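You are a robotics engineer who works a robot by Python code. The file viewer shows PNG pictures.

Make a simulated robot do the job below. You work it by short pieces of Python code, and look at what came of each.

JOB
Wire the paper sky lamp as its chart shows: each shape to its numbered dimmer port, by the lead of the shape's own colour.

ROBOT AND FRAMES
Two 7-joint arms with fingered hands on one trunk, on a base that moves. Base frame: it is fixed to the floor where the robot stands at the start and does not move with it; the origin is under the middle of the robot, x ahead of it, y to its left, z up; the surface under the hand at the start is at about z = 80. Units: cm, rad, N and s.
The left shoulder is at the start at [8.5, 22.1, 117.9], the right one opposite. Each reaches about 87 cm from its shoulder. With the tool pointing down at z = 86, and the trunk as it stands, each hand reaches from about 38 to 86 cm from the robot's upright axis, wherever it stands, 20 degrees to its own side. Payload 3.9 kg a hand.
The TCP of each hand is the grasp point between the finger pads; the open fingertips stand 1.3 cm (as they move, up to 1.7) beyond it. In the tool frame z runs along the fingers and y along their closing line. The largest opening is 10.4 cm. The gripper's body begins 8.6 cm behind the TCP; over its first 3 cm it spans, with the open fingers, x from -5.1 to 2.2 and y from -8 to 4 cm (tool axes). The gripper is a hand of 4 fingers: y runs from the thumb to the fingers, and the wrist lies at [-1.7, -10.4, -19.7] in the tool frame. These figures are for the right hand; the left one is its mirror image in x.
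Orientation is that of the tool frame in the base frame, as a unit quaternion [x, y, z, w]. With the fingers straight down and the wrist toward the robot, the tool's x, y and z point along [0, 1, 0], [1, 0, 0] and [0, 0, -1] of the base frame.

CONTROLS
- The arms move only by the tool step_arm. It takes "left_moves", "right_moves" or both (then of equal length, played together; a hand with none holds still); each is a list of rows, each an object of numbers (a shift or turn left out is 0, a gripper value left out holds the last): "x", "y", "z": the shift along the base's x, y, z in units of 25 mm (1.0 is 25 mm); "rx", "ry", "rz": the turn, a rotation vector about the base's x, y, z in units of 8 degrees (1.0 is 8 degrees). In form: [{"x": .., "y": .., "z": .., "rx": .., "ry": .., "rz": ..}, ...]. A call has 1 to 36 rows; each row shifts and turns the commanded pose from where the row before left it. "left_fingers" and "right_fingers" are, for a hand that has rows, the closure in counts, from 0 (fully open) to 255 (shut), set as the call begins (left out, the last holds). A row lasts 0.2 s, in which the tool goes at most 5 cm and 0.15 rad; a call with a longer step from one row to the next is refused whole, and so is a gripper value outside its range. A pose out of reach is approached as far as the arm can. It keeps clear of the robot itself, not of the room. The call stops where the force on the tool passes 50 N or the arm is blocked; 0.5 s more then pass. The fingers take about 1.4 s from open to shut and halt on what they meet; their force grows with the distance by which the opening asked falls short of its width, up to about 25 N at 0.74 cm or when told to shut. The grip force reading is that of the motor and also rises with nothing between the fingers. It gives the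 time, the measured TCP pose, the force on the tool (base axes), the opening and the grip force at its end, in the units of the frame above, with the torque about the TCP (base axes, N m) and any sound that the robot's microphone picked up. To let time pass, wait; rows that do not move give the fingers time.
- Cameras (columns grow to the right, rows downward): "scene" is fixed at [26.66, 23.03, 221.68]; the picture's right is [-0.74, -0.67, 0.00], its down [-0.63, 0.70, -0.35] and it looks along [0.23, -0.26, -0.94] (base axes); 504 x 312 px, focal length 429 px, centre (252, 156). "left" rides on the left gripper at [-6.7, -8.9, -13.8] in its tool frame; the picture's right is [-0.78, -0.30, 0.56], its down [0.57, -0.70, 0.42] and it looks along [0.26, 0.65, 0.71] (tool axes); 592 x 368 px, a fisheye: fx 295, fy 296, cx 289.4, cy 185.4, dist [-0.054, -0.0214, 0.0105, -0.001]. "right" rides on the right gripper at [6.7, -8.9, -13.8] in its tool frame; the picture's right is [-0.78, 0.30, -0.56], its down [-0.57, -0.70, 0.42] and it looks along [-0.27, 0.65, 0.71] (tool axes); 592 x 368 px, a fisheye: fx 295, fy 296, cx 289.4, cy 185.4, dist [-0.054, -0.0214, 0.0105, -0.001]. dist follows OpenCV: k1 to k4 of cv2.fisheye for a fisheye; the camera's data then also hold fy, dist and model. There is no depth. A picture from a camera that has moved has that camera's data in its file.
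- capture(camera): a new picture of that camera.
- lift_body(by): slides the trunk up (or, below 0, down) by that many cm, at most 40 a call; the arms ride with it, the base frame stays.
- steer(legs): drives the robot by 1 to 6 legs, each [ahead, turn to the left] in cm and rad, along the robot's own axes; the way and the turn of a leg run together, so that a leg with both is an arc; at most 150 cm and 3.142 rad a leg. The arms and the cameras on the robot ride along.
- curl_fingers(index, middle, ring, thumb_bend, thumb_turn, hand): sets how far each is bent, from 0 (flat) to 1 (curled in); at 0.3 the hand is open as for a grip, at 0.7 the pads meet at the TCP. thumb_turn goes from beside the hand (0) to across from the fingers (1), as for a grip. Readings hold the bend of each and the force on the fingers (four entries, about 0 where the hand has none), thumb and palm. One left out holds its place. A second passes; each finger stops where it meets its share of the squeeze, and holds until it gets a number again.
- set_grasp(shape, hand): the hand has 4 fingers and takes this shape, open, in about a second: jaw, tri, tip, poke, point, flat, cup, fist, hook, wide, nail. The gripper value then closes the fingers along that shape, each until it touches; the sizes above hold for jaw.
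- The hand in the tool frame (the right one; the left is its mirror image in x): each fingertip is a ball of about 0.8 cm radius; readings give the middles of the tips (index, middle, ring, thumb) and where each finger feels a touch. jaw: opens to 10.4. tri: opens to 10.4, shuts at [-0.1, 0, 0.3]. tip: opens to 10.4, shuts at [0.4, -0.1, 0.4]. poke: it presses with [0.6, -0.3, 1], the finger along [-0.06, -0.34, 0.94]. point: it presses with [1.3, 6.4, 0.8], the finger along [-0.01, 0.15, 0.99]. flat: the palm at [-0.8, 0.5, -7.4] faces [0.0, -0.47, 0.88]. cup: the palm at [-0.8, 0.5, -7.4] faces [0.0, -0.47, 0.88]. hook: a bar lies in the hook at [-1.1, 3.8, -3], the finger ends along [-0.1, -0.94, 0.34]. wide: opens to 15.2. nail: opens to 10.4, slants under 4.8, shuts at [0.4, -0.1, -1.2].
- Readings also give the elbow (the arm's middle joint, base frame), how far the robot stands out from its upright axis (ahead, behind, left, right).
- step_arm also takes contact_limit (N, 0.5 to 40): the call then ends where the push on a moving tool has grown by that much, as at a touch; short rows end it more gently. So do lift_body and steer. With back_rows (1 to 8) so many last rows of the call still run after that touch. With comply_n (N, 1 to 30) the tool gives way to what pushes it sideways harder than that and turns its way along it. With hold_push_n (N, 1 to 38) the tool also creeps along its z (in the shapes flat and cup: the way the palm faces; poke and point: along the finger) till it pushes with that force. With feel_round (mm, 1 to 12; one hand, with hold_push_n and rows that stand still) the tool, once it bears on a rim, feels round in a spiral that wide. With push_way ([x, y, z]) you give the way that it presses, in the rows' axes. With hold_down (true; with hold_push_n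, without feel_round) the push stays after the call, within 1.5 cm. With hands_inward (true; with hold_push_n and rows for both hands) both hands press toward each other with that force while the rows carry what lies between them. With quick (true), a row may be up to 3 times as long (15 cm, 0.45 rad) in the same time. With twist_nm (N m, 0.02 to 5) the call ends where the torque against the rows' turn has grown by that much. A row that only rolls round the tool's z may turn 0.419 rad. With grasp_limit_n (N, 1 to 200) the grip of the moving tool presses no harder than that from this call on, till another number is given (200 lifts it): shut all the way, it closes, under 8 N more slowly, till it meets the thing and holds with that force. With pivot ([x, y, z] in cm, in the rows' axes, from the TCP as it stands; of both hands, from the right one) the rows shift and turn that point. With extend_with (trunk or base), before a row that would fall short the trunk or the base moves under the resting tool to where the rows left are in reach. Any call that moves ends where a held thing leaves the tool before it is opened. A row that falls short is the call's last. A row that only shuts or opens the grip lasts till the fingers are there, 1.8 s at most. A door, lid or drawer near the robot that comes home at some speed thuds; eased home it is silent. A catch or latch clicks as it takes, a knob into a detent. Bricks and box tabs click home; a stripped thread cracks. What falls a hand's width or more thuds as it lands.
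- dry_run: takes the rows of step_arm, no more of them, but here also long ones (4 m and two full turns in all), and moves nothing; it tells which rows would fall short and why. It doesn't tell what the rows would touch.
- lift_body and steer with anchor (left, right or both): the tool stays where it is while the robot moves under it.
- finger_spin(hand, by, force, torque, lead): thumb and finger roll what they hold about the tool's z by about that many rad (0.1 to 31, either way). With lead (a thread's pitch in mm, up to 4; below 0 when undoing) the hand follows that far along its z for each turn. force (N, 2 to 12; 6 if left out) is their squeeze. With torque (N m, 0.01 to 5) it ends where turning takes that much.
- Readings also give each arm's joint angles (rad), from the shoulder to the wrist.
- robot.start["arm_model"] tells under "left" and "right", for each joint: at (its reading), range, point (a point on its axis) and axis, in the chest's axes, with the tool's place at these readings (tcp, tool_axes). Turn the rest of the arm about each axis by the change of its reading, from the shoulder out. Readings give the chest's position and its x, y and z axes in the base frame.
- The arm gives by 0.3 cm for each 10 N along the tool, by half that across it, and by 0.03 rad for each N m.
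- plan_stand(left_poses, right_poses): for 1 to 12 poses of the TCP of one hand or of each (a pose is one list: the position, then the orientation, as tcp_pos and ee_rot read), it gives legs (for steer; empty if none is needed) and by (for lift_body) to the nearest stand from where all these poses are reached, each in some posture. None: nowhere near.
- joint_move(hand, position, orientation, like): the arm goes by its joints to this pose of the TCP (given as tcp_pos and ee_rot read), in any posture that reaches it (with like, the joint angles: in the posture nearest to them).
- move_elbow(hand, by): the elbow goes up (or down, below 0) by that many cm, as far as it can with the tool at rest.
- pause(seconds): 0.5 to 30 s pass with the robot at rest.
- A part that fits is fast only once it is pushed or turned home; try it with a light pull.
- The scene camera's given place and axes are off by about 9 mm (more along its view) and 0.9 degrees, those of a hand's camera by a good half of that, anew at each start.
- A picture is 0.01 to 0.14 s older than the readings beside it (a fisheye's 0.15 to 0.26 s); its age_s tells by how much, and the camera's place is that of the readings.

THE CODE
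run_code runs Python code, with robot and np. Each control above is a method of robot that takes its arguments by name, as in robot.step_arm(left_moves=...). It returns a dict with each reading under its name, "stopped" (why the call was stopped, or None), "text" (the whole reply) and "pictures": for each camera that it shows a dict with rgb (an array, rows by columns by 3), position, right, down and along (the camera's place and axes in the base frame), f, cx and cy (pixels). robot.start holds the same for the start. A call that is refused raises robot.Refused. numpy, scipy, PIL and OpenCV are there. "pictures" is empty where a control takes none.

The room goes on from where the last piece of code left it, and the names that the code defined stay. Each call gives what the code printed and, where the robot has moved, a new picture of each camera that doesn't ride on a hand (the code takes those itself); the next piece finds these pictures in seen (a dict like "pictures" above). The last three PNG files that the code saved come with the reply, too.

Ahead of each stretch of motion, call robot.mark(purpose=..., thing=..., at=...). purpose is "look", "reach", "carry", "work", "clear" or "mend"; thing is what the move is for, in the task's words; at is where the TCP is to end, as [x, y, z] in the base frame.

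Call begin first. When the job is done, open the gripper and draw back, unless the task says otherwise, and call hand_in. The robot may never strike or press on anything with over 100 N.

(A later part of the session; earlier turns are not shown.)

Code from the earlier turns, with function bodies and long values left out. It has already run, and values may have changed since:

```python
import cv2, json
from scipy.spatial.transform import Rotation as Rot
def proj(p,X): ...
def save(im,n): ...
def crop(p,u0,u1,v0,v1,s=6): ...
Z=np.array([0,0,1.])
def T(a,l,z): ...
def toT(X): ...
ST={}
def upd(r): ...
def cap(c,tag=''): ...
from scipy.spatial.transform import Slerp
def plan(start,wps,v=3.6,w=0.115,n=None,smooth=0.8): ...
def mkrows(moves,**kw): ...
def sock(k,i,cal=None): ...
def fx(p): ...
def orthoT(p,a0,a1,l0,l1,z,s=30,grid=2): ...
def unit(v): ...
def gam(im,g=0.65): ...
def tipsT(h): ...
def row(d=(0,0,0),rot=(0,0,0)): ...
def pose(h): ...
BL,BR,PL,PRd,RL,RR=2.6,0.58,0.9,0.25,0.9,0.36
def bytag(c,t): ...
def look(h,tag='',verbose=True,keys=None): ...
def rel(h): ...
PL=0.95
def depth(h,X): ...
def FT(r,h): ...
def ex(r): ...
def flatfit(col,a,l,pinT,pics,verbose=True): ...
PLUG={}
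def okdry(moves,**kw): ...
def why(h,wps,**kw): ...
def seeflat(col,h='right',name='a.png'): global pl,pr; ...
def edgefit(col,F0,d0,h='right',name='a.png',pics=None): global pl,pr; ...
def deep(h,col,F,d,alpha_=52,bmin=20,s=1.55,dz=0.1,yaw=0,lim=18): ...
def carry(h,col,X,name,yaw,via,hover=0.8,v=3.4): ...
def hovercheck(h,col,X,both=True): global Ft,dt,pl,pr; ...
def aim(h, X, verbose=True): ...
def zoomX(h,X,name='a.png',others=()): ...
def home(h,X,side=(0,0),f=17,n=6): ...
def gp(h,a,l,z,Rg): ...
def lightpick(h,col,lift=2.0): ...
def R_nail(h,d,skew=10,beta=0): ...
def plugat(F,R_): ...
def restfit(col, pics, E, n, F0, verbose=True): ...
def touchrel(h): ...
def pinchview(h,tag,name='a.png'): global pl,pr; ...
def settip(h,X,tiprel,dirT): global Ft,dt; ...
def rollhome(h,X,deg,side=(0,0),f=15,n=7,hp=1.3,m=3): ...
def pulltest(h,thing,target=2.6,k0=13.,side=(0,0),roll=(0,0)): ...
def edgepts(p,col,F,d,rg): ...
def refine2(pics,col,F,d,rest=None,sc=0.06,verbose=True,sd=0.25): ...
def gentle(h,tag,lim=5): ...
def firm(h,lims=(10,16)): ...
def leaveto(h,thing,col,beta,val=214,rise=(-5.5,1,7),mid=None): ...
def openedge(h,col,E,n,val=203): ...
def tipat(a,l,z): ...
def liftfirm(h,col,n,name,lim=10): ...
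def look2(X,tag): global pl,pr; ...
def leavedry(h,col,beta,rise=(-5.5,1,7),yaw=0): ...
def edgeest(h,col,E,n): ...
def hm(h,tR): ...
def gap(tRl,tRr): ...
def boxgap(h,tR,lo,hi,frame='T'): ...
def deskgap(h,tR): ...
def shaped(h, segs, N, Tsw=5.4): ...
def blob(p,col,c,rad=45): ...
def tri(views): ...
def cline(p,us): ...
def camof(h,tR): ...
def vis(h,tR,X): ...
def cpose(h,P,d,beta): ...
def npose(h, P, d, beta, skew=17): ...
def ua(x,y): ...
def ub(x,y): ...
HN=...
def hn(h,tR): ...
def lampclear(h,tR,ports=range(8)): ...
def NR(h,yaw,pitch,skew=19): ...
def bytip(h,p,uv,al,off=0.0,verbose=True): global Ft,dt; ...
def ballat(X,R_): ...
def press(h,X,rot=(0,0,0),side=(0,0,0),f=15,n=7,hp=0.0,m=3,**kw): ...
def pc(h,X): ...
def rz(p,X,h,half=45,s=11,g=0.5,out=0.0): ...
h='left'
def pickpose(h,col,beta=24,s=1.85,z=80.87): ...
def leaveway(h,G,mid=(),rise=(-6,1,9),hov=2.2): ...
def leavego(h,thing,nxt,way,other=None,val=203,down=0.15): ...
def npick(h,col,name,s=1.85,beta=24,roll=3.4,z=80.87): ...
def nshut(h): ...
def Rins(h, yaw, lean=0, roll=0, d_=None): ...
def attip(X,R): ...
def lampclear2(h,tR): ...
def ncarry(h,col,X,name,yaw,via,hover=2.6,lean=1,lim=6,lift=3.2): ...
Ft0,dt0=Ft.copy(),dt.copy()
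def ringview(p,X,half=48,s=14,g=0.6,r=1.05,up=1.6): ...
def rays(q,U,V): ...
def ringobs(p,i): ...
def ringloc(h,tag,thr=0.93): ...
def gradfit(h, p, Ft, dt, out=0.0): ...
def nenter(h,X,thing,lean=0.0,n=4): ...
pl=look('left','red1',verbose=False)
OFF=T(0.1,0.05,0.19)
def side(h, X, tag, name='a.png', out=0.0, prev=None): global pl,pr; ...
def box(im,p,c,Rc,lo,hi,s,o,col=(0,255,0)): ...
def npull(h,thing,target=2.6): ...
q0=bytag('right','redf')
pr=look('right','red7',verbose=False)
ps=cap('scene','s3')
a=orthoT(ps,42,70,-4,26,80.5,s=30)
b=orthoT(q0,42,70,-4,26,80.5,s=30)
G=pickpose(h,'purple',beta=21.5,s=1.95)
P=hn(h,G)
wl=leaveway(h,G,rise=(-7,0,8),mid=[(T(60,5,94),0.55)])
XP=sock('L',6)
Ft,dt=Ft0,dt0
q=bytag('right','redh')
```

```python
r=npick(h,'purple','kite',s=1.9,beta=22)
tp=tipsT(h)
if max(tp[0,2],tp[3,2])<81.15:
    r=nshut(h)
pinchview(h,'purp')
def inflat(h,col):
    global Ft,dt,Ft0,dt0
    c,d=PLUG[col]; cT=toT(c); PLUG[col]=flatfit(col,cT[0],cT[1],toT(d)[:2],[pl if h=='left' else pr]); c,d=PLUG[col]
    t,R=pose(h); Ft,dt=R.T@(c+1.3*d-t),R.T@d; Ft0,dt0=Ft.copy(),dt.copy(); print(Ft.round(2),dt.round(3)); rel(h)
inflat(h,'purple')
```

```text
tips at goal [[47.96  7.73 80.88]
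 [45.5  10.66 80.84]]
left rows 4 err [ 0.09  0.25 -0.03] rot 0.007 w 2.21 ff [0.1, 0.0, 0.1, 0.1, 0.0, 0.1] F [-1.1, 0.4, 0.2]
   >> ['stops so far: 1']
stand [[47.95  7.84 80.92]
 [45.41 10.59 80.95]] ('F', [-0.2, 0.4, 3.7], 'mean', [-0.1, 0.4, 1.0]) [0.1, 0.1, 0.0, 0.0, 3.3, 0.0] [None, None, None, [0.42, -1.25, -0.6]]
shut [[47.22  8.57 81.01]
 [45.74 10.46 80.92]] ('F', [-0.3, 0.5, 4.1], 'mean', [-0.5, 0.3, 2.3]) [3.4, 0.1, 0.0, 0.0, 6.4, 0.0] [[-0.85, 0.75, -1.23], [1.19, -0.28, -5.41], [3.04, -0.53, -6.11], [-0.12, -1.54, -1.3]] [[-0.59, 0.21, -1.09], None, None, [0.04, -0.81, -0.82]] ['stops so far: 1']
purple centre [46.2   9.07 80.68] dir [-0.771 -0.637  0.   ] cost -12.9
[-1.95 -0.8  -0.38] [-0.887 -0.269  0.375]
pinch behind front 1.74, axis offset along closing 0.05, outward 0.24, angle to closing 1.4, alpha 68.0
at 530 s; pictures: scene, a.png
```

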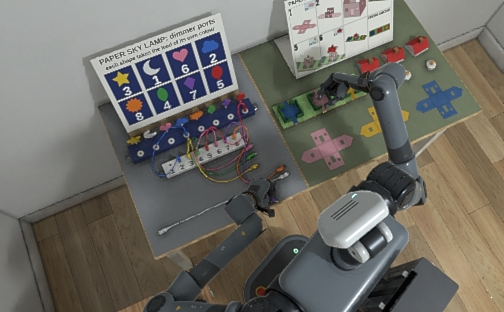

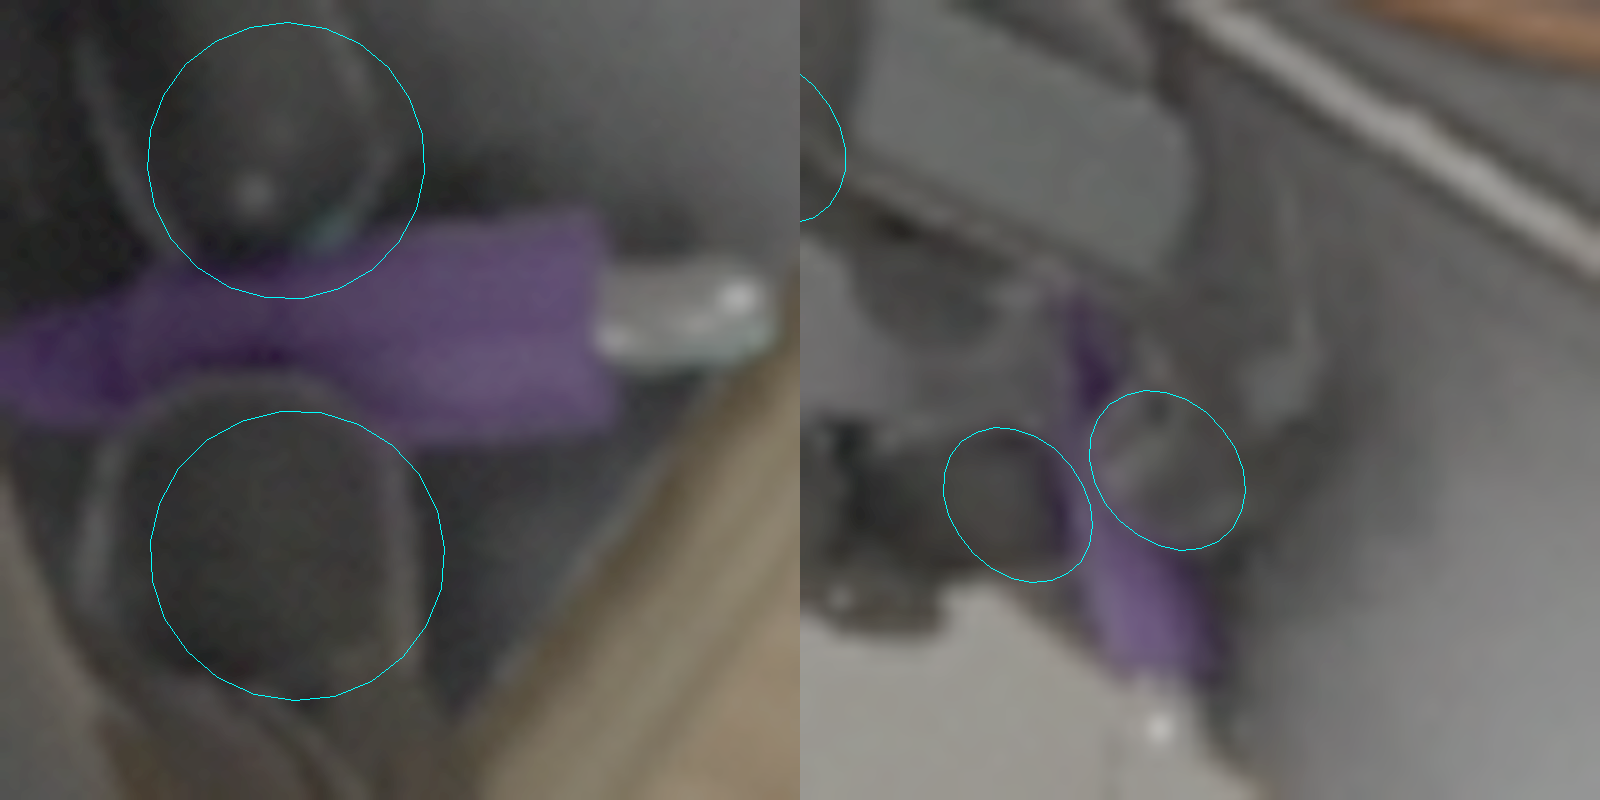

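```python
from scipy.interpolate import splprep, splev
def trace(p1,pts1,p2,pts2,n=60):
    def rs(pts):
        pts=np.array(pts,float); tck,_=splprep(pts.T,s=0,k=2); return np.array(splev(np.linspace(0,1,n),tck)).T
    q1,q2=fx(p1),fx(p2); u1,u2=rs(pts1),rs(pts2); D1=rays(q1,*u1.T); D2=rays(q2,*u2.T); b=q2['position']-q1['position']
    N=np.cross(D1[:,None],D2[None]); E=abs(N@b)/np.linalg.norm(N,axis=2)
    C=np.full((n,n),1e9); C[0,0]=E[0,0]; B={}
    for i in range(n):
        for j in range(n):
            if i+j==0: continue
            o=[(C[i-a,j-c]+(0.15 if a!=c else 0),(i-a,j-c)) for a,c in((1,1),(1,0),(0,1)) if i>=a and j>=c]; m=min(o); C[i,j]=m[0]+E[i,j]; B[i,j]=m[1]
    k=(n-1,n-1); out=[]
    while True:
        out.append(tri([(p1,u1[k[0]]),(p2,u2[k[1]])])[0])
        if k==(0,0): break
        k=B[k]
    return np.array(out[::-1])
q1,q2=bytag('right','purplef'),bytag('left','purplef')
RC=trace(q1,np.array([(480,385),(440,343),(405,370),(385,440),(365,500),(340,528),(315,527),(290,500),(272,440),(255,385),(235,368),(220,385),(228,430),(245,455)])/2.5-.3,q2,np.array([(320,200),(275,170),(252,210),(290,265),(315,300),(310,380),(270,440),(200,462),(130,425),(45,378),(18,430),(50,530),(100,590)])/3-.33)
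print(toT(RC[::4]).round(1))
for yaw in (-12,-6,0):
    for lean in (5,):
        Rr=Rins(h,yaw,lean); G_=attip(XP-1.35*Z,Rr); print(yaw,lampclear2(h,G_))
print(hn(h,attip(XP-1.35*Z,Rins(h,-6,5))).round(1))
```

```text
[[78.7  4.  86.1]
 [79.2  4.6 88.8]
 [78.5  6.5 89. ]
 [76.3  7.5 88.5]
 [74.3  7.6 87.5]
 [72.3  7.7 86.7]
 [70.2  8.2 85.8]
 [68.8  9.7 84.7]
 [68.3 11.6 84.2]
 [68.3 13.6 84.9]
 [69.6 15.4 86.2]
 [71.2 16.1 88. ]
 [72.8 16.6 89.8]
 [73.7 17.6 92.2]
 [73.6 19.7 92. ]
 [72.  20.7 90.8]
 [71.3 21.2 88.6]
 [71.  21.5 86.2]]
-12 ('plugs', (0.5, 8, 16), 'shapes', (1.8, 12), 'cam', [65.4, 18.7, 82.8], 'lampplugs', (1.4, 7, 1), 'box', 0.2)
-6 ('plugs', (0.5, 7, 15), 'shapes', (1.9, 12), 'cam', [64.5, 17.3, 82.8], 'lampplugs', (1.1, 7, 2), 'box', 1.1)
0 ('plugs', (0.2, 8, 15), 'shapes', (1.9, 10), 'cam', [63.8, 15.7, 82.8], 'lampplugs', (0.6, 7, 2), 'box', 1.9)
[[78.7  8.3 84.5]
 [77.9  6.3 85.2]
 [76.1  4.5 86.4]
 [72.5  6.1 87.9]
 [75.6 10.1 87.9]
 [77.5  9.2 87.1]
 [77.6  6.9 87.9]
 [74.1  6.6 89.7]
 [75.9 10.7 89.8]
 [77.8 10.3 89. ]
 [78.4  7.8 89.6]
 [74.8  7.8 92. ]
 [78.9 10.5 84.7]
 [77.9 12.4 84.7]
 [75.5 13.7 85.6]
 [72.9 13.5 87.1]
 [71.4 11.3 90.2]
 [67.8 16.1 91. ]
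 [63.1 21.3 92.2]
 [64.5 17.3 82.8]
 [64.7 17.2 85.8]]
at 530 s; pictures: none, as the robot has not moved
```

```python
def ncarry(h,col,X,name,yaw,via,hover=2.4,lean=1,lim=6,lift=3.2,last=(-1.2,0,2.5)):
    t,R=pose(h); Rr=Rins(h,yaw,lean); H=attip(X+hover*Z,Rr); S_=Slerp([0,1],Rot.from_matrix([R,Rr]))
    way=[(t+(lift+1.5)*Z,S_(0.03).as_matrix())]+[(p_,S_(f).as_matrix()) for p_,f in via]+[(H[0]+T(*last),Rr),H]
    for w in way: print(toT(w[0]).round(1),'low',(hn(h,w)[:,2]-HN[:,3]).min().round(1),'cam',hn(h,w)[19].round(1))
    if not okdry({h:way}): return None
    rows=plan((t+lift*Z,R),way,v=3.0,smooth=0.6); print(len(rows))
    robot.mark(purpose='carry',thing=col+' lead plug to the '+name+' socket',at=H[0].round(1).tolist())
    r=upd(robot.step_arm(**{h+'_moves':[row(lift/4*Z)]*4+rows+[row()]*2,h+'_fingers':255},grasp_limit_n=lim))
    print(FT(r,h),r[h+'_finger forces'],r[h+'_fingertips'],r.get(h+'_touch'),ex(r)); return r
def hovfit(h,X,tag,out=0.08):
    global pl,pr,Ft,dt,OFF
    p=ringloc(h,tag); OFF=pose(h)[0]-np.array(ST[h+'_tcp_pos'])
    if h=='left': pl=p; pr=look('right',tag,verbose=False); o=pr
    else: pr=p; pl=look('left',tag,verbose=False); o=pl
    Ft,dt=gradfit(h,p,Ft0,dt0,out=out); print('tip',depth(h,X),'dir',toT(pose(h)[1]@dt).round(3)); rel(h)
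    a,b=ringview(p,X,half=48,s=10,up=2.0,r=1.08); save(np.concatenate([a,b],1),'a.png')
    save(np.concatenate([cv2.resize(gam(x['rgb']),None,fx=1.65,fy=1.65,interpolation=cv2.INTER_CUBIC) for x in (pl,pr)],1),'b.png')
r=ncarry(h,'purple',XP,'kite',-6,[(T(55,11,93.5),0.35),(T(68,13,98),0.75),(T(76.5,13,95),0.97)],lean=5,last=(-0.6,2.4,2.2))
hovfit(h,XP,'purh')
```

```text
[46.8  9.2 84.2] low 84.8 cam [38.9 12.9 99.7]
[55.  11.  93.5] low 93.7 cam [ 41.6  14.7 104.6]
[68. 13. 98.] low 97.7 cam [ 51.6  18.9 101.2]
[76.5 13.  95. ] low 91.8 cam [60.7 20.9 93.8]
[79.5 11.4 90.4] low 86.7 cam [63.9 19.7 88.7]
[80.1  9.  88.2] low 84.5 cam [64.5 17.3 86.5]
19
('F', [-0.3, 0.9, 0.5], 'mean', [0.1, 0.1, 0.0]) [3.2, 0.1, 0.1, 0.0, 2.9, 0.1] [[-0.88, 0.7, -1.21], [1.1, -0.34, -5.35], [3.06, -0.62, -5.99], [0.01, -1.47, -1.33]] [[-0.41, 0.21, -0.81], None, None, [-0.2, -0.88, -0.78]] ['stops so far: 1']
ring 5 [-0.62 -0.5 ] 0.958
ring 6 [-0.88 -1.94] 0.938
ring 7 [-0.62 -5.25] 0.546
res [[-0.0, -0.12], [0.01, 0.16]]
true - reading [ 0.22 -0.06 -0.08]
gradfit [ 0.105 -0.048  0.021 -0.001 -0.03 ]
tip [ 0.28 -0.01  2.19] dir [-0.099 -0.005 -0.995]
pinch behind front 1.89, axis offset along closing -0.03, outward 0.34, angle to closing 7.2, alpha 68.8
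at 535 s; pictures: scene, a.png, b.png
```

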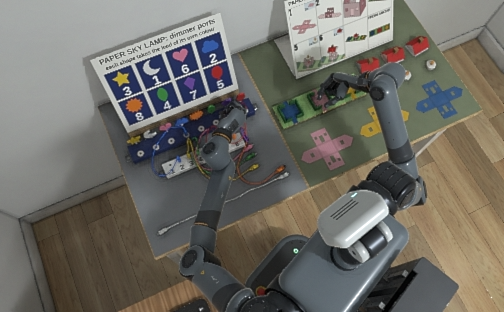

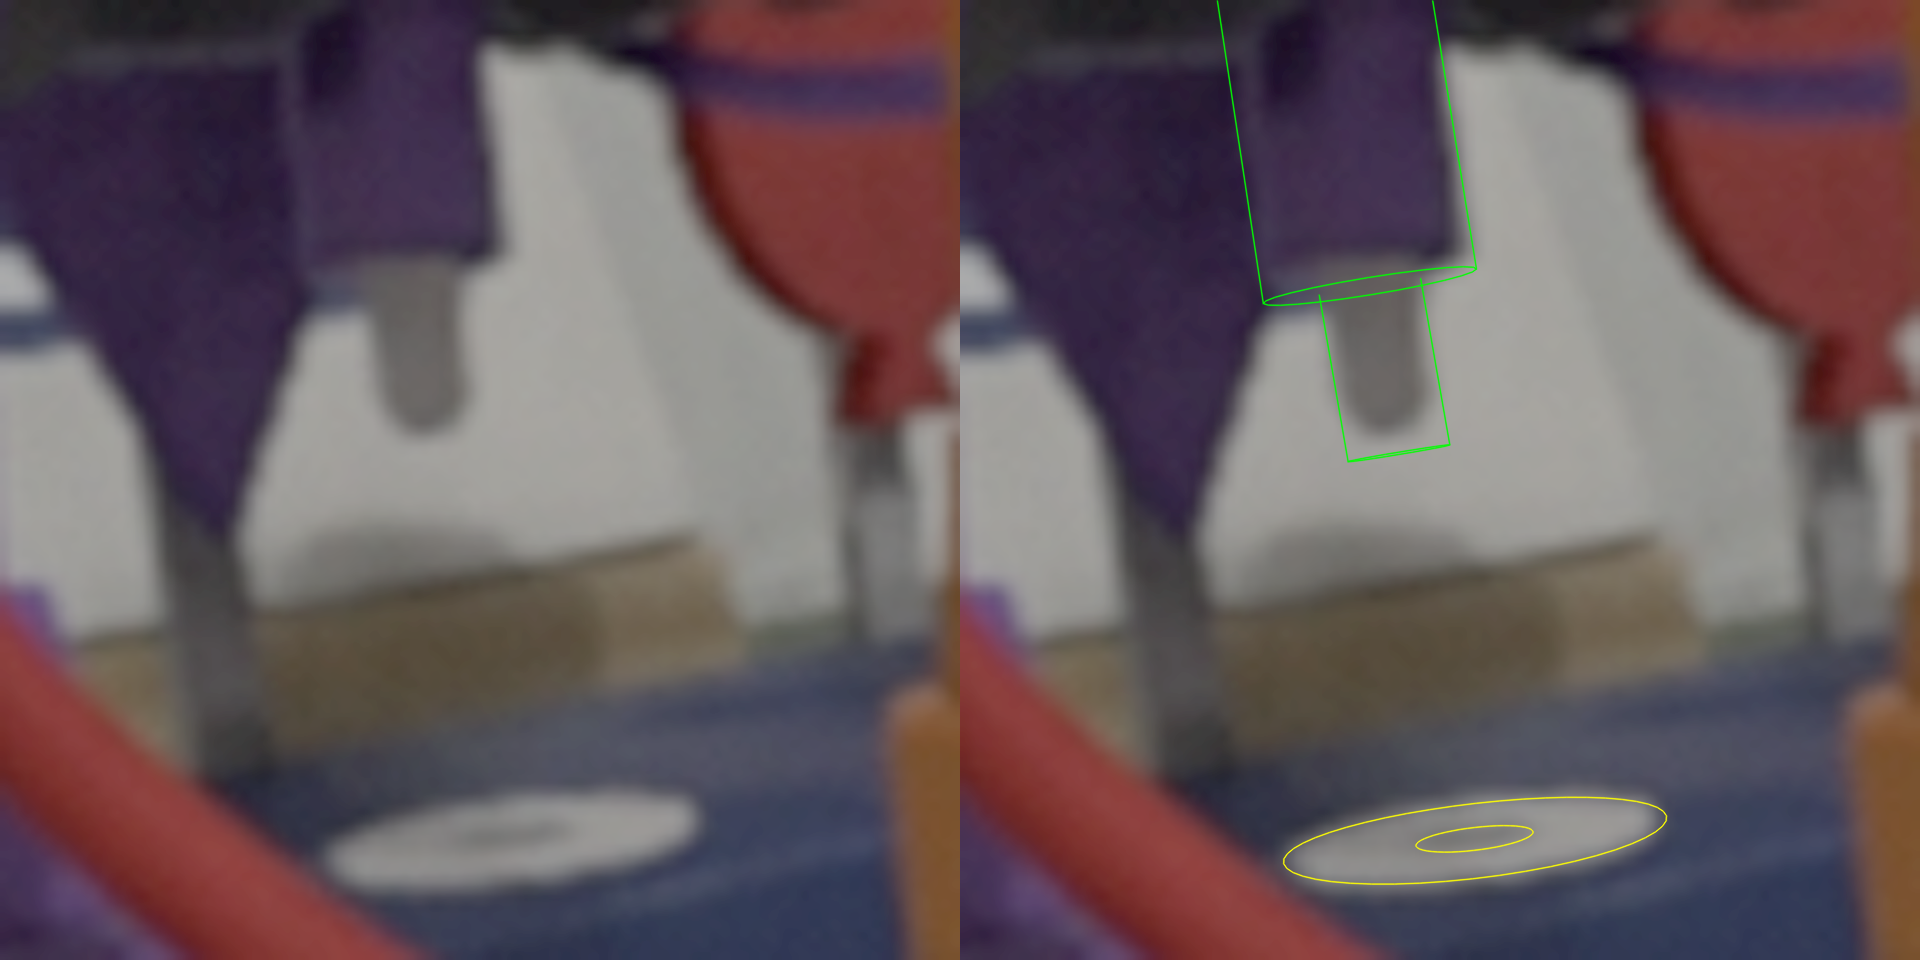

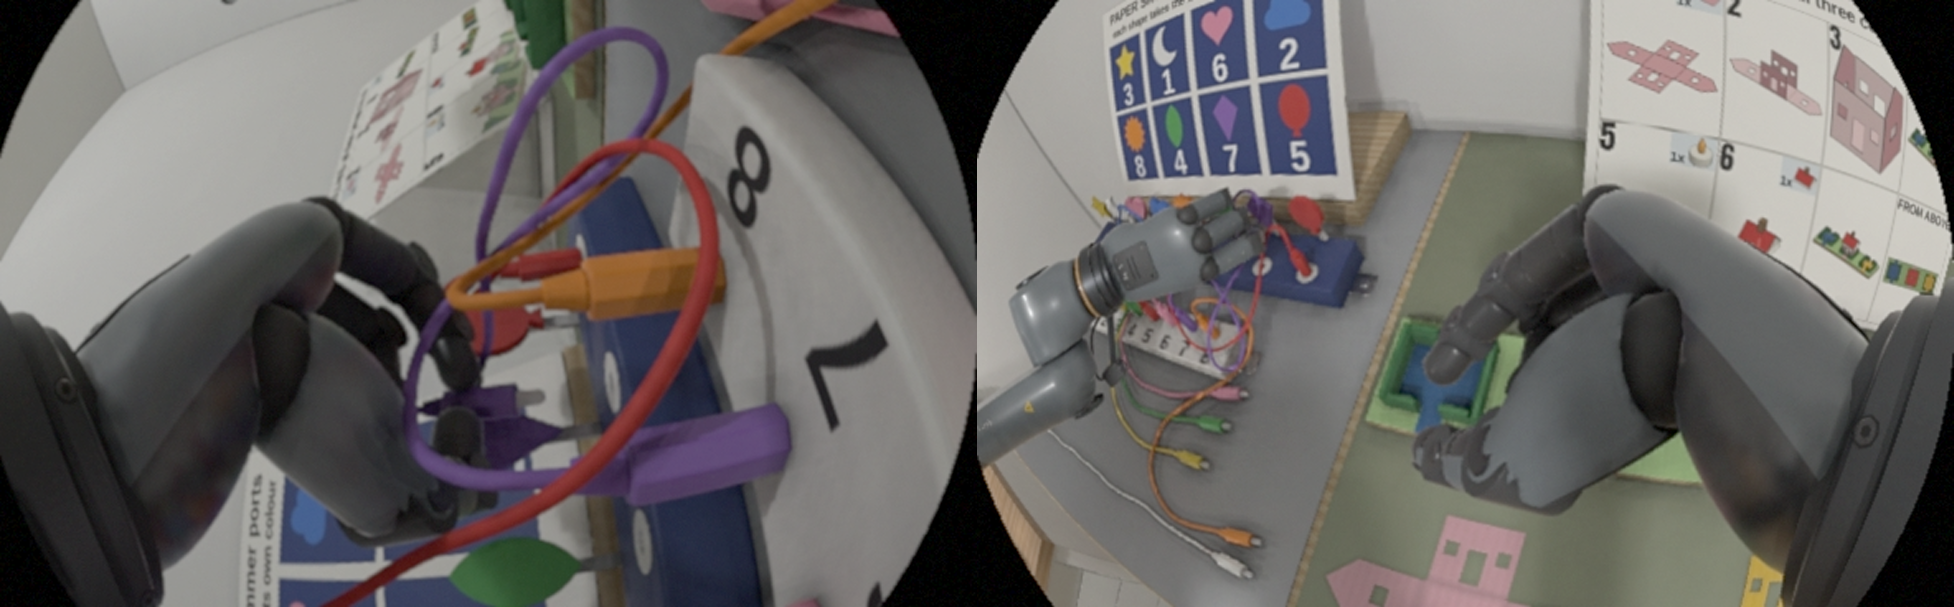

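```python
def upview(h,p,X,s=200,W=3.0,z0=-0.5,z1=5.0,g=0.55):
    q=fx(p); v=unit((X-q['position'])*[1,1,0]); rt=np.cross(v,Z)
    xs=(np.arange(int(W*s))+.5)/s-W/2; zs=z1-(np.arange(int((z1-z0)*s))+.5)/s
    uv=proj(q,X+xs[None,:,None]*rt+zs[:,None,None]*Z).astype(np.float32); im=cv2.remap(p['rgb'],uv[...,0],uv[...,1],cv2.INTER_CUBIC)
    def toim(P):
        D=P-q['position']; Y=q['position']+D*(((X-q['position'])@v)/(D@v))[...,None]-X; return np.stack([(Y@rt+W/2)*s-.5,(z1-Y[...,2])*s-.5],-1)
    return im,xs,zs,toim,v,rt
def pinfit(h,p,X,out=0.08,show=True,s=200):
    # in the upright view: the pin's centre line and tip, and the body's edges
    t,R=pose(h); im,xs,zs,toim,v,rt=upview(h,p,X,s); f32=cv2.GaussianBlur(im.astype(np.float32),(0,0),3)
    tp=np.array(ST[h+'_fingertips']); e=unit(tp[0]-tp[3]); f=unit(np.cross(dt0,e)); f=f*np.sign(f[2]); F0=Ft0+out*f; b1=unit(np.cross(dt0,R.T@v)); b1=b1*np.sign((R@b1)@rt)
    G=np.linalg.norm(cv2.Sobel(f32,cv2.CV_32F,1,0),axis=2); GY=np.linalg.norm(cv2.Sobel(f32,cv2.CV_32F,0,1),axis=2)
    def un(x): return F0+x[0]*dt0+x[1]*b1,unit(dt0+x[2]*b1)
    def sm(M,P): u=toim(t+P@R.T).astype(np.float32); return cv2.remap(M,u[None,:,0],u[None,:,1],cv2.INTER_LINEAR)[0]
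    sp=np.linspace(0.15,0.62,6)[:,None]; sb=np.linspace(-1.15,-0.15,10)[:,None]
    def score(x):
        F,d=un(x); sc=0
        for rs,S_ in(((0.25,0.28,0.31),sp),((0.53,0.57,0.61),sb)):
            for sg in(1,-1): sc+=max(np.sqrt(sm(G,F+S_*d+sg*r_*b1)).sum() for r_ in rs)
        return sc
    best=max(((score((0,a,b))-0.5*(a/.15)**2-0.5*(b/.08)**2,a,b) for a in np.arange(-.3,.301,.0125) for b in np.arange(-.15,.151,.0075)))
    x=np.array([0,best[1],best[2]]); F,d=un(x); ss=np.arange(-.4,.401,.01)
    sc=[np.sqrt(sm(GY,F+(PL+k)*d+np.array([-.08,0,.08])[:,None]*b1)).sum()+np.sqrt(sm(GY,F+k*d+np.array([-.47,-.42,.42,.47])[:,None]*b1)).sum()*0.75+0.5*np.sqrt(sm(GY,F+k*d-0.55*(R.T@v)+0.55*((R.T@v)@d)*d+np.array([-.12,0,.12])[:,None]*b1)).sum()-0.5*(k/.2)**2 for k in ss]
    x[0]=ss[int(np.argmax(sc))]; F,d=un(x); print('pinfit',x.round(3))
    if show:
        a=gam(im,0.55).copy(); b=a.copy()
        for t0,t1,r_ in((-BL,0,0.57),(0,PL,0.28)):
            P=np.array([F+t0*d+r_*b1,F+t1*d+r_*b1,F+t1*d-r_*b1,F+t0*d-r_*b1]); cv2.polylines(b,[np.round(toim(t+P@R.T)).astype(np.int32)],False,(0,255,0),1,cv2.LINE_AA)
        cv2.line(b,(b.shape[1]//2,0),(b.shape[1]//2,b.shape[0]),(255,255,0),1); cv2.line(b,(0,int(5*s)),(b.shape[1],int(5*s)),(255,255,0),1)
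        save(np.concatenate([a,b],1),'a.png')
    return F,d
Ft,dt=pinfit(h,pl,XP); print('tip',depth(h,XP),'dir',toT(pose(h)[1]@dt).round(3)); rel(h)
```

```text
pinfit [ 0.    -0.037 -0.015]
tip [0.3  0.01 2.29] dir [-0.082  0.027 -0.996]
pinch behind front 1.79, axis offset along closing 0.04, outward 0.31, angle to closing 5.3, alpha 67.9
at 535 s; pictures: a.png
```

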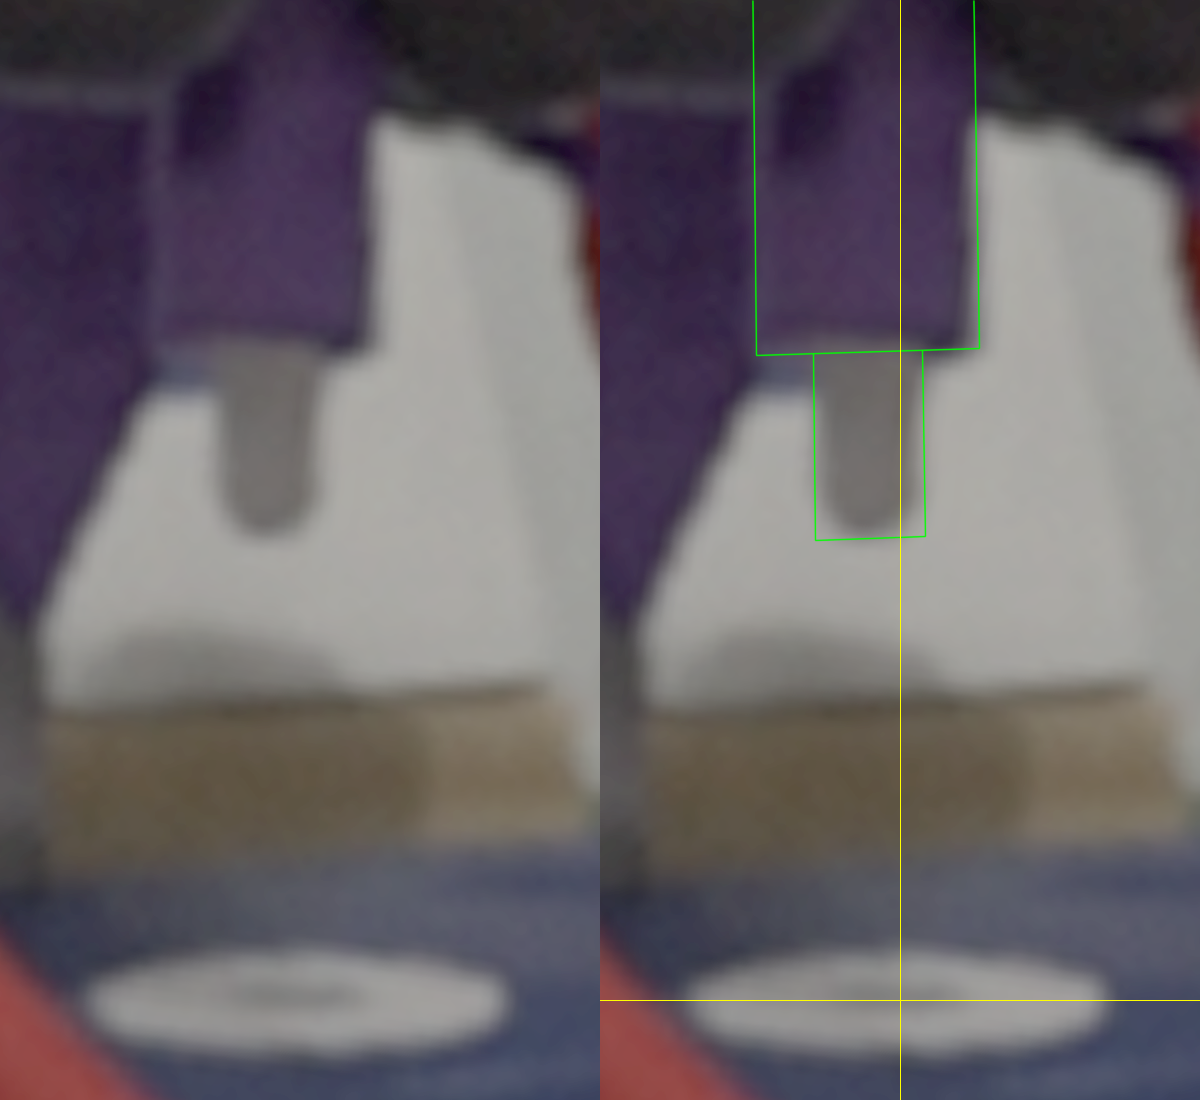

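```python
def nenter2(h,X,thing,bias=(0.04,0),n=5):
    t,R=pose(h); d=R@dt; G=attip(X+0.2*Z+T(*bias,0),R); back=d*[1,1,0]/-d[2]*2.45
    robot.mark(purpose='work',thing=thing,at=(G[0]-1.1*Z+back).round(1).tolist())
    a=mkrows({h:[(G[0]+0.5*Z,G[1]),G]},v=0.45,w=0.06,smooth=0.5)[h+'_moves']
    r=upd(robot.step_arm(**{h+'_moves':a+[row(T(0,0,-0.15))]*n+[row(back/2-0.03*Z)]*2+[row()]},contact_limit=2.5,back_rows=3))
    print('enter',depth(h,X)+toT(OFF).round(2),'back',toT(back).round(2),FT(r,h),r[h+'_finger forces'],r[h+'_fingertips'][0],r[h+'_fingertips'][3],ex(r)); return r
def nfirm(h,X,roll=6.0,lim=15,f=4,n=6,sd=(0,0,0)):
    t,R=pose(h); tp=np.array(ST[h+'_fingertips']); u=unit((R@(tp[3]-tp[0]))*[1,1,0])
    return press(h,X,rot=np.cross(Z,u)*roll,side=sd,f=f,hp=-0.15,n=n,m=3,**{h+'_fingers':255},grasp_limit_n=lim)
r=nenter2(h,XP,'purple lead plug into the kite socket')
v,rt=side(h,XP,'pur1')
```

```text
enter [-0.02 -0.04 -0.54] back [-0.2   0.07  0.  ] ('F', [0.2, 0.6, 3.4], 'mean', None) [6.1, 0.1, 0.1, 0.1, 5.9, 0.1] [-0.86, 0.74, -1.14] [0.08, -1.38, -1.33] ['a touch in row 13; it went on from row 14', 'stops so far: 1']
view [ 0.89 -0.46  0.  ] right [-0.46 -0.89  0.  ] cam z 83.61 pc [-0.05 -0.1   2.26] tips [-0.86, 0.74, -1.14] [0.08, -1.38, -1.33]
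at 539 s; pictures: scene, a.png
```

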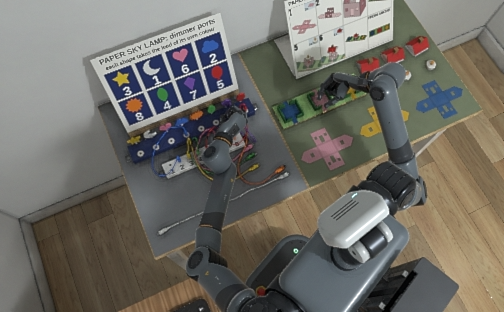

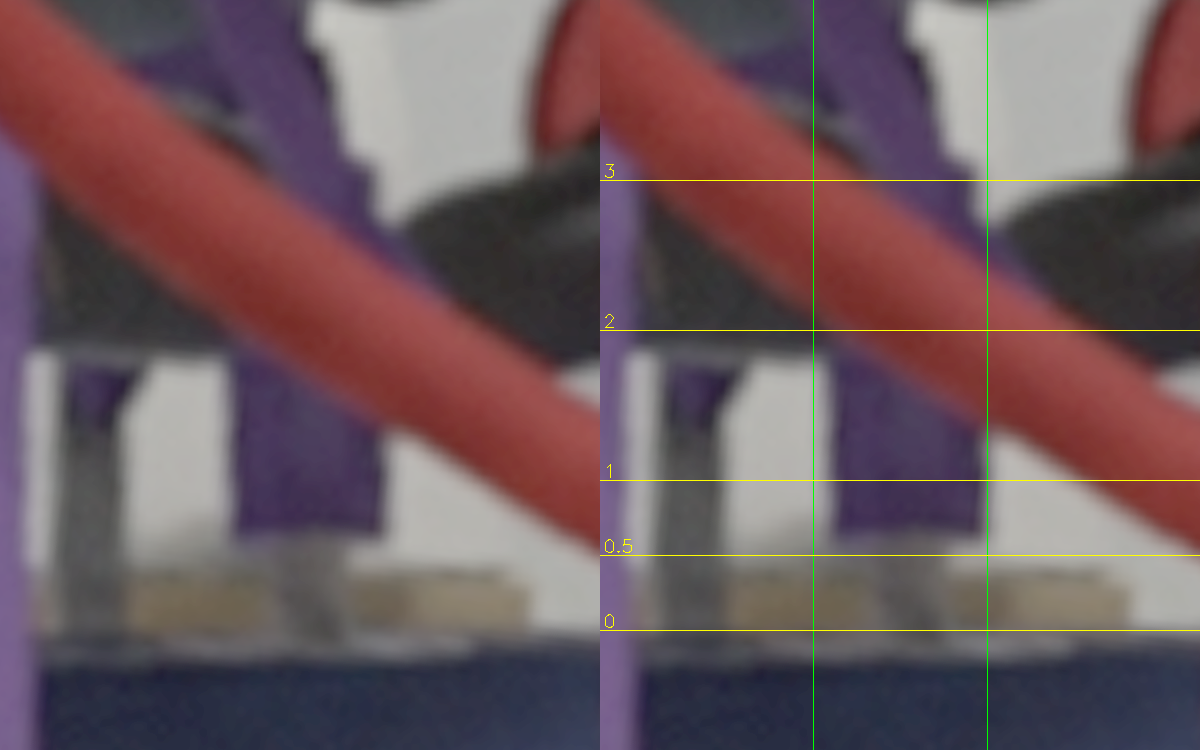

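```python
r=nfirm(h,XP,roll=4.5,sd=-0.2*v)
v,rt=side(h,XP,'pur2')
```

```text
press [-0.17  0.1  -0.56] F(T) [ 1.3 -0.3  3.8] [ 1.1 -0.2  3.2] [14.5, 0.0, 0.0, 0.0, 13.7, 0.0] []
view [ 0.88 -0.47  0.  ] right [-0.47 -0.88  0.  ] cam z 82.94 pc [0.02 0.18 2.19] tips [-0.86, 0.74, -1.14] [0.11, -1.32, -1.38]
at 541 s; pictures: scene, a.png
```

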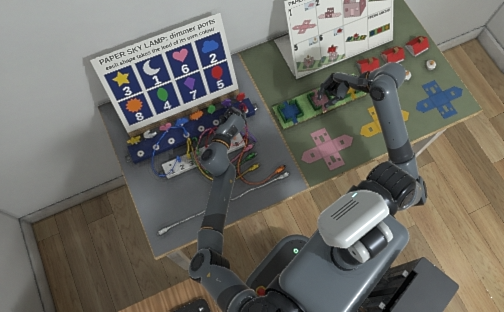

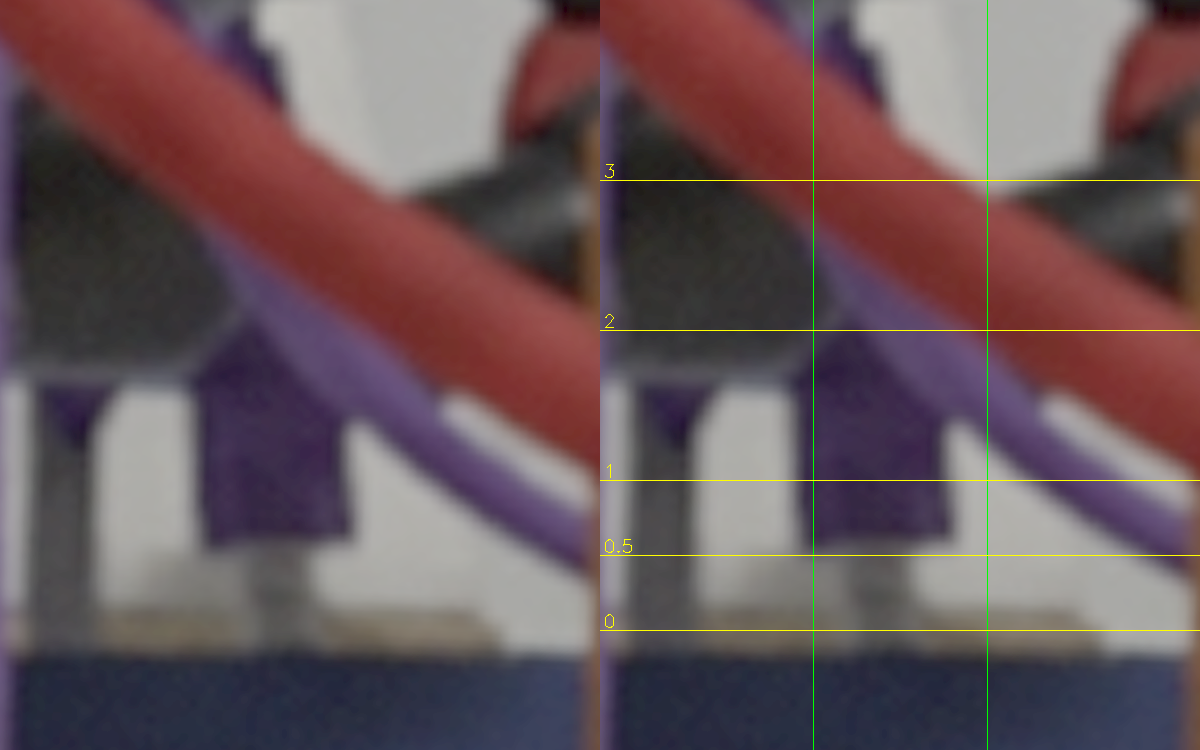

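```python
r=press(h,XP,rot=np.cross(Z,rt)*3.5,f=13,hp=-0.15,n=11,m=2)
print(toT(np.array(ST['left_wrist_torque'])).round(2))
v,rt=side(h,XP,'pur3')
```

```text
press [-0.27 -0.02 -1.05] F(T) [ 1.3  0.1 10.7] [ 1.4  0.9 13.1] [14.2, 0.0, 0.0, 0.0, 14.5, 0.0] []
[ 0.08  0.27 -0.05]
view [ 0.89 -0.46  0.  ] right [-0.46 -0.89  0.  ] cam z 82.44 pc [-0.13 -0.1   1.83] tips [-0.86, 0.74, -1.14] [0.35, -1.23, -1.43]
at 543 s; pictures: scene, a.png
```

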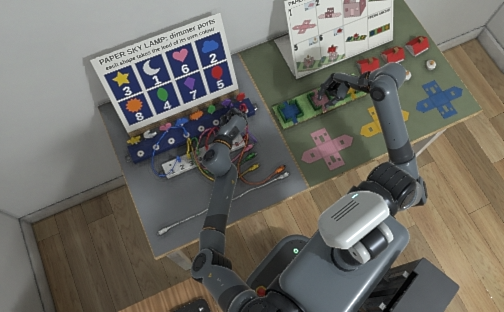

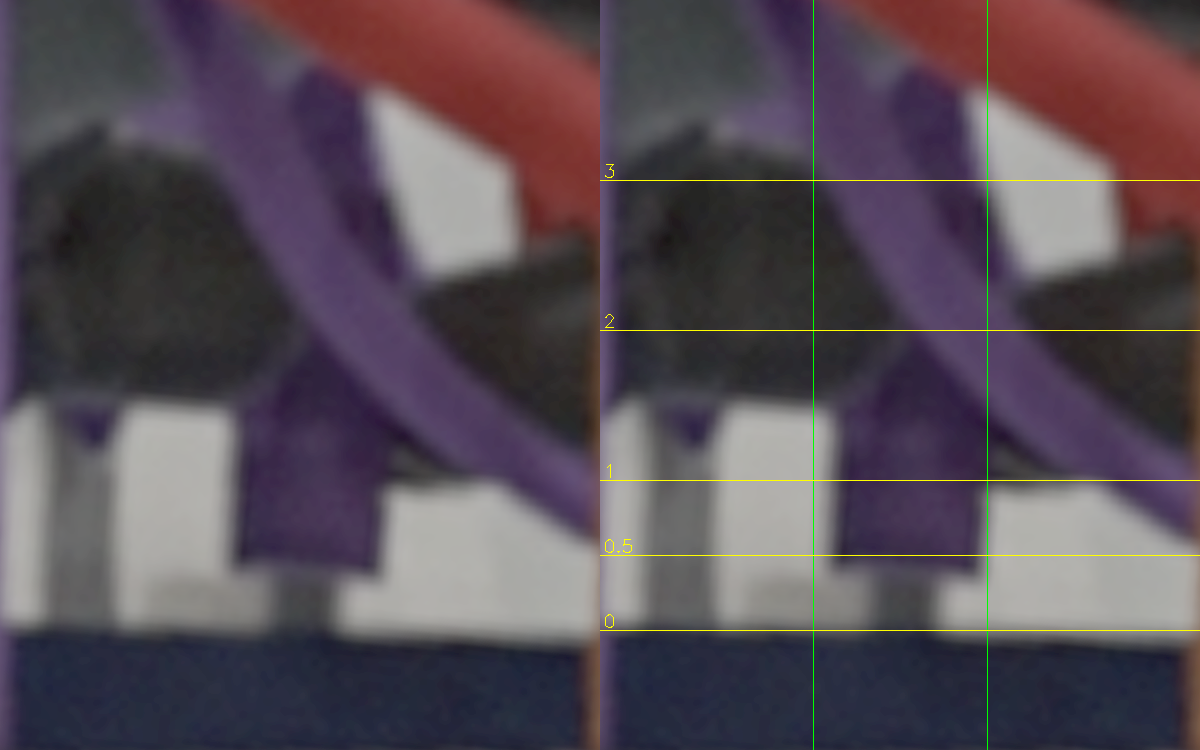

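```python
r=press(h,XP,rot=np.cross(Z,rt)*-3.0,f=13,hp=-0.3,n=8,m=3)
print(toT(np.array(ST['left_wrist_torque'])).round(2))
v,rt=side(h,XP,'pur4')
```

```text
press [-0.42  0.02 -1.53] F(T) [ 0.6 -0.2 10.5] [ 0.5  0.6 11.1] [14.1, 0.0, 0.0, 0.1, 14.6, 0.0] ['heard: snap']
[ 0.12  0.29 -0.01]
view [ 0.89 -0.46  0.  ] right [-0.46 -0.89  0.  ] cam z 81.98 pc [-0.16  0.14  1.34] tips [-0.78, 0.62, -1.06] [0.35, -1.23, -1.43]
at 545 s; pictures: scene, a.png
```

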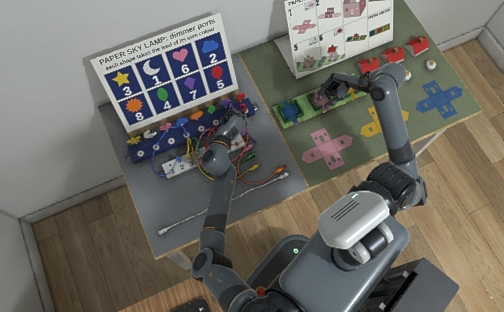

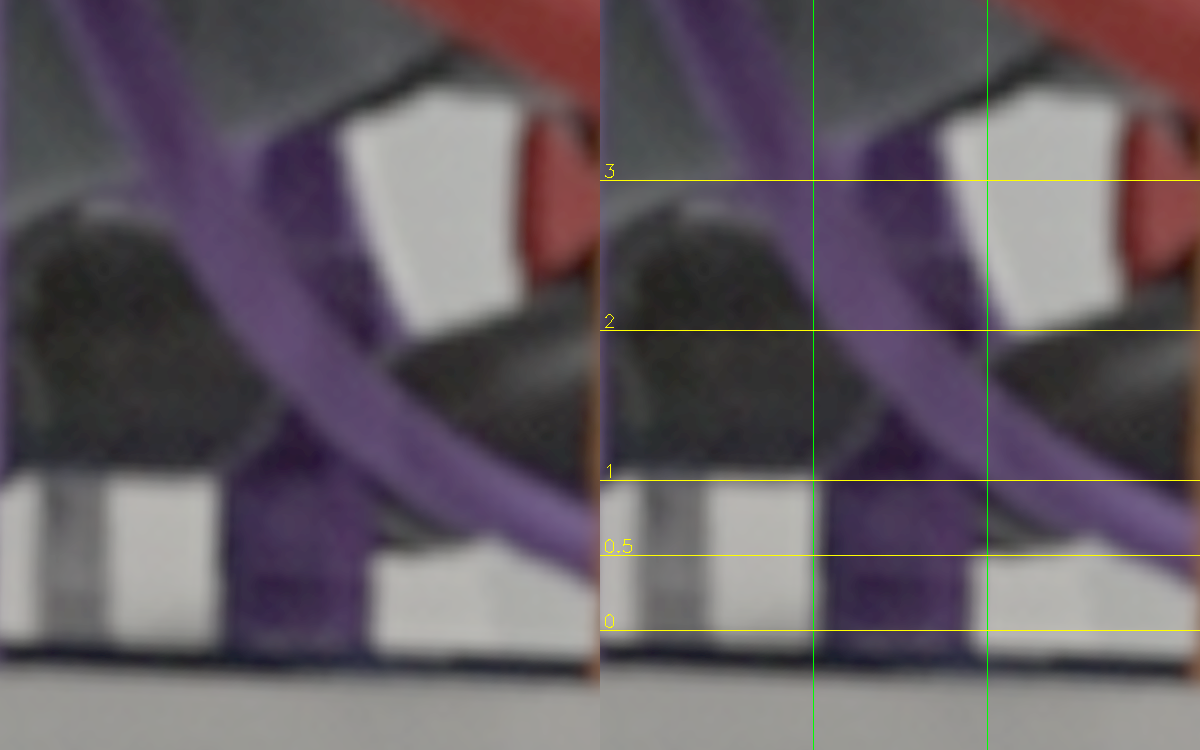

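```python
r=press(h,XP,rot=np.cross(Z,v)*0.8,f=14,hp=1.5,n=4,m=2)
v,rt=side(h,XP,'pur5','b.png')
F=npull(h,'purple lead plug in the kite socket')
v,rt=side(h,XP,'pur6')
```

```text
press [-0.46  0.02 -1.57] F(T) [ 0.5  0.4 13.2] [ 1.4  0.1 15.7] [14.6, 0.1, 0.0, 0.0, 15.3, 0.0] []
view [ 0.89 -0.45  0.  ] right [-0.45 -0.89  0.  ] cam z 82.07 pc [-0.18  0.06  1.3 ] tips [-0.77, 0.75, -1.08] [0.29, -1.23, -1.38]
up 1.08 [-1.7 -1.2 -3.5] now [-3.4 -1.2 -4.1] z 84.56 []
view [ 0.89 -0.46  0.  ] right [-0.46 -0.89  0.  ] cam z 82.32 pc [-0.12  0.3   1.43] tips [-0.83, 0.56, -1.06] [0.17, -1.26, -1.27]
at 548 s; pictures: scene, b.png, a.png
```

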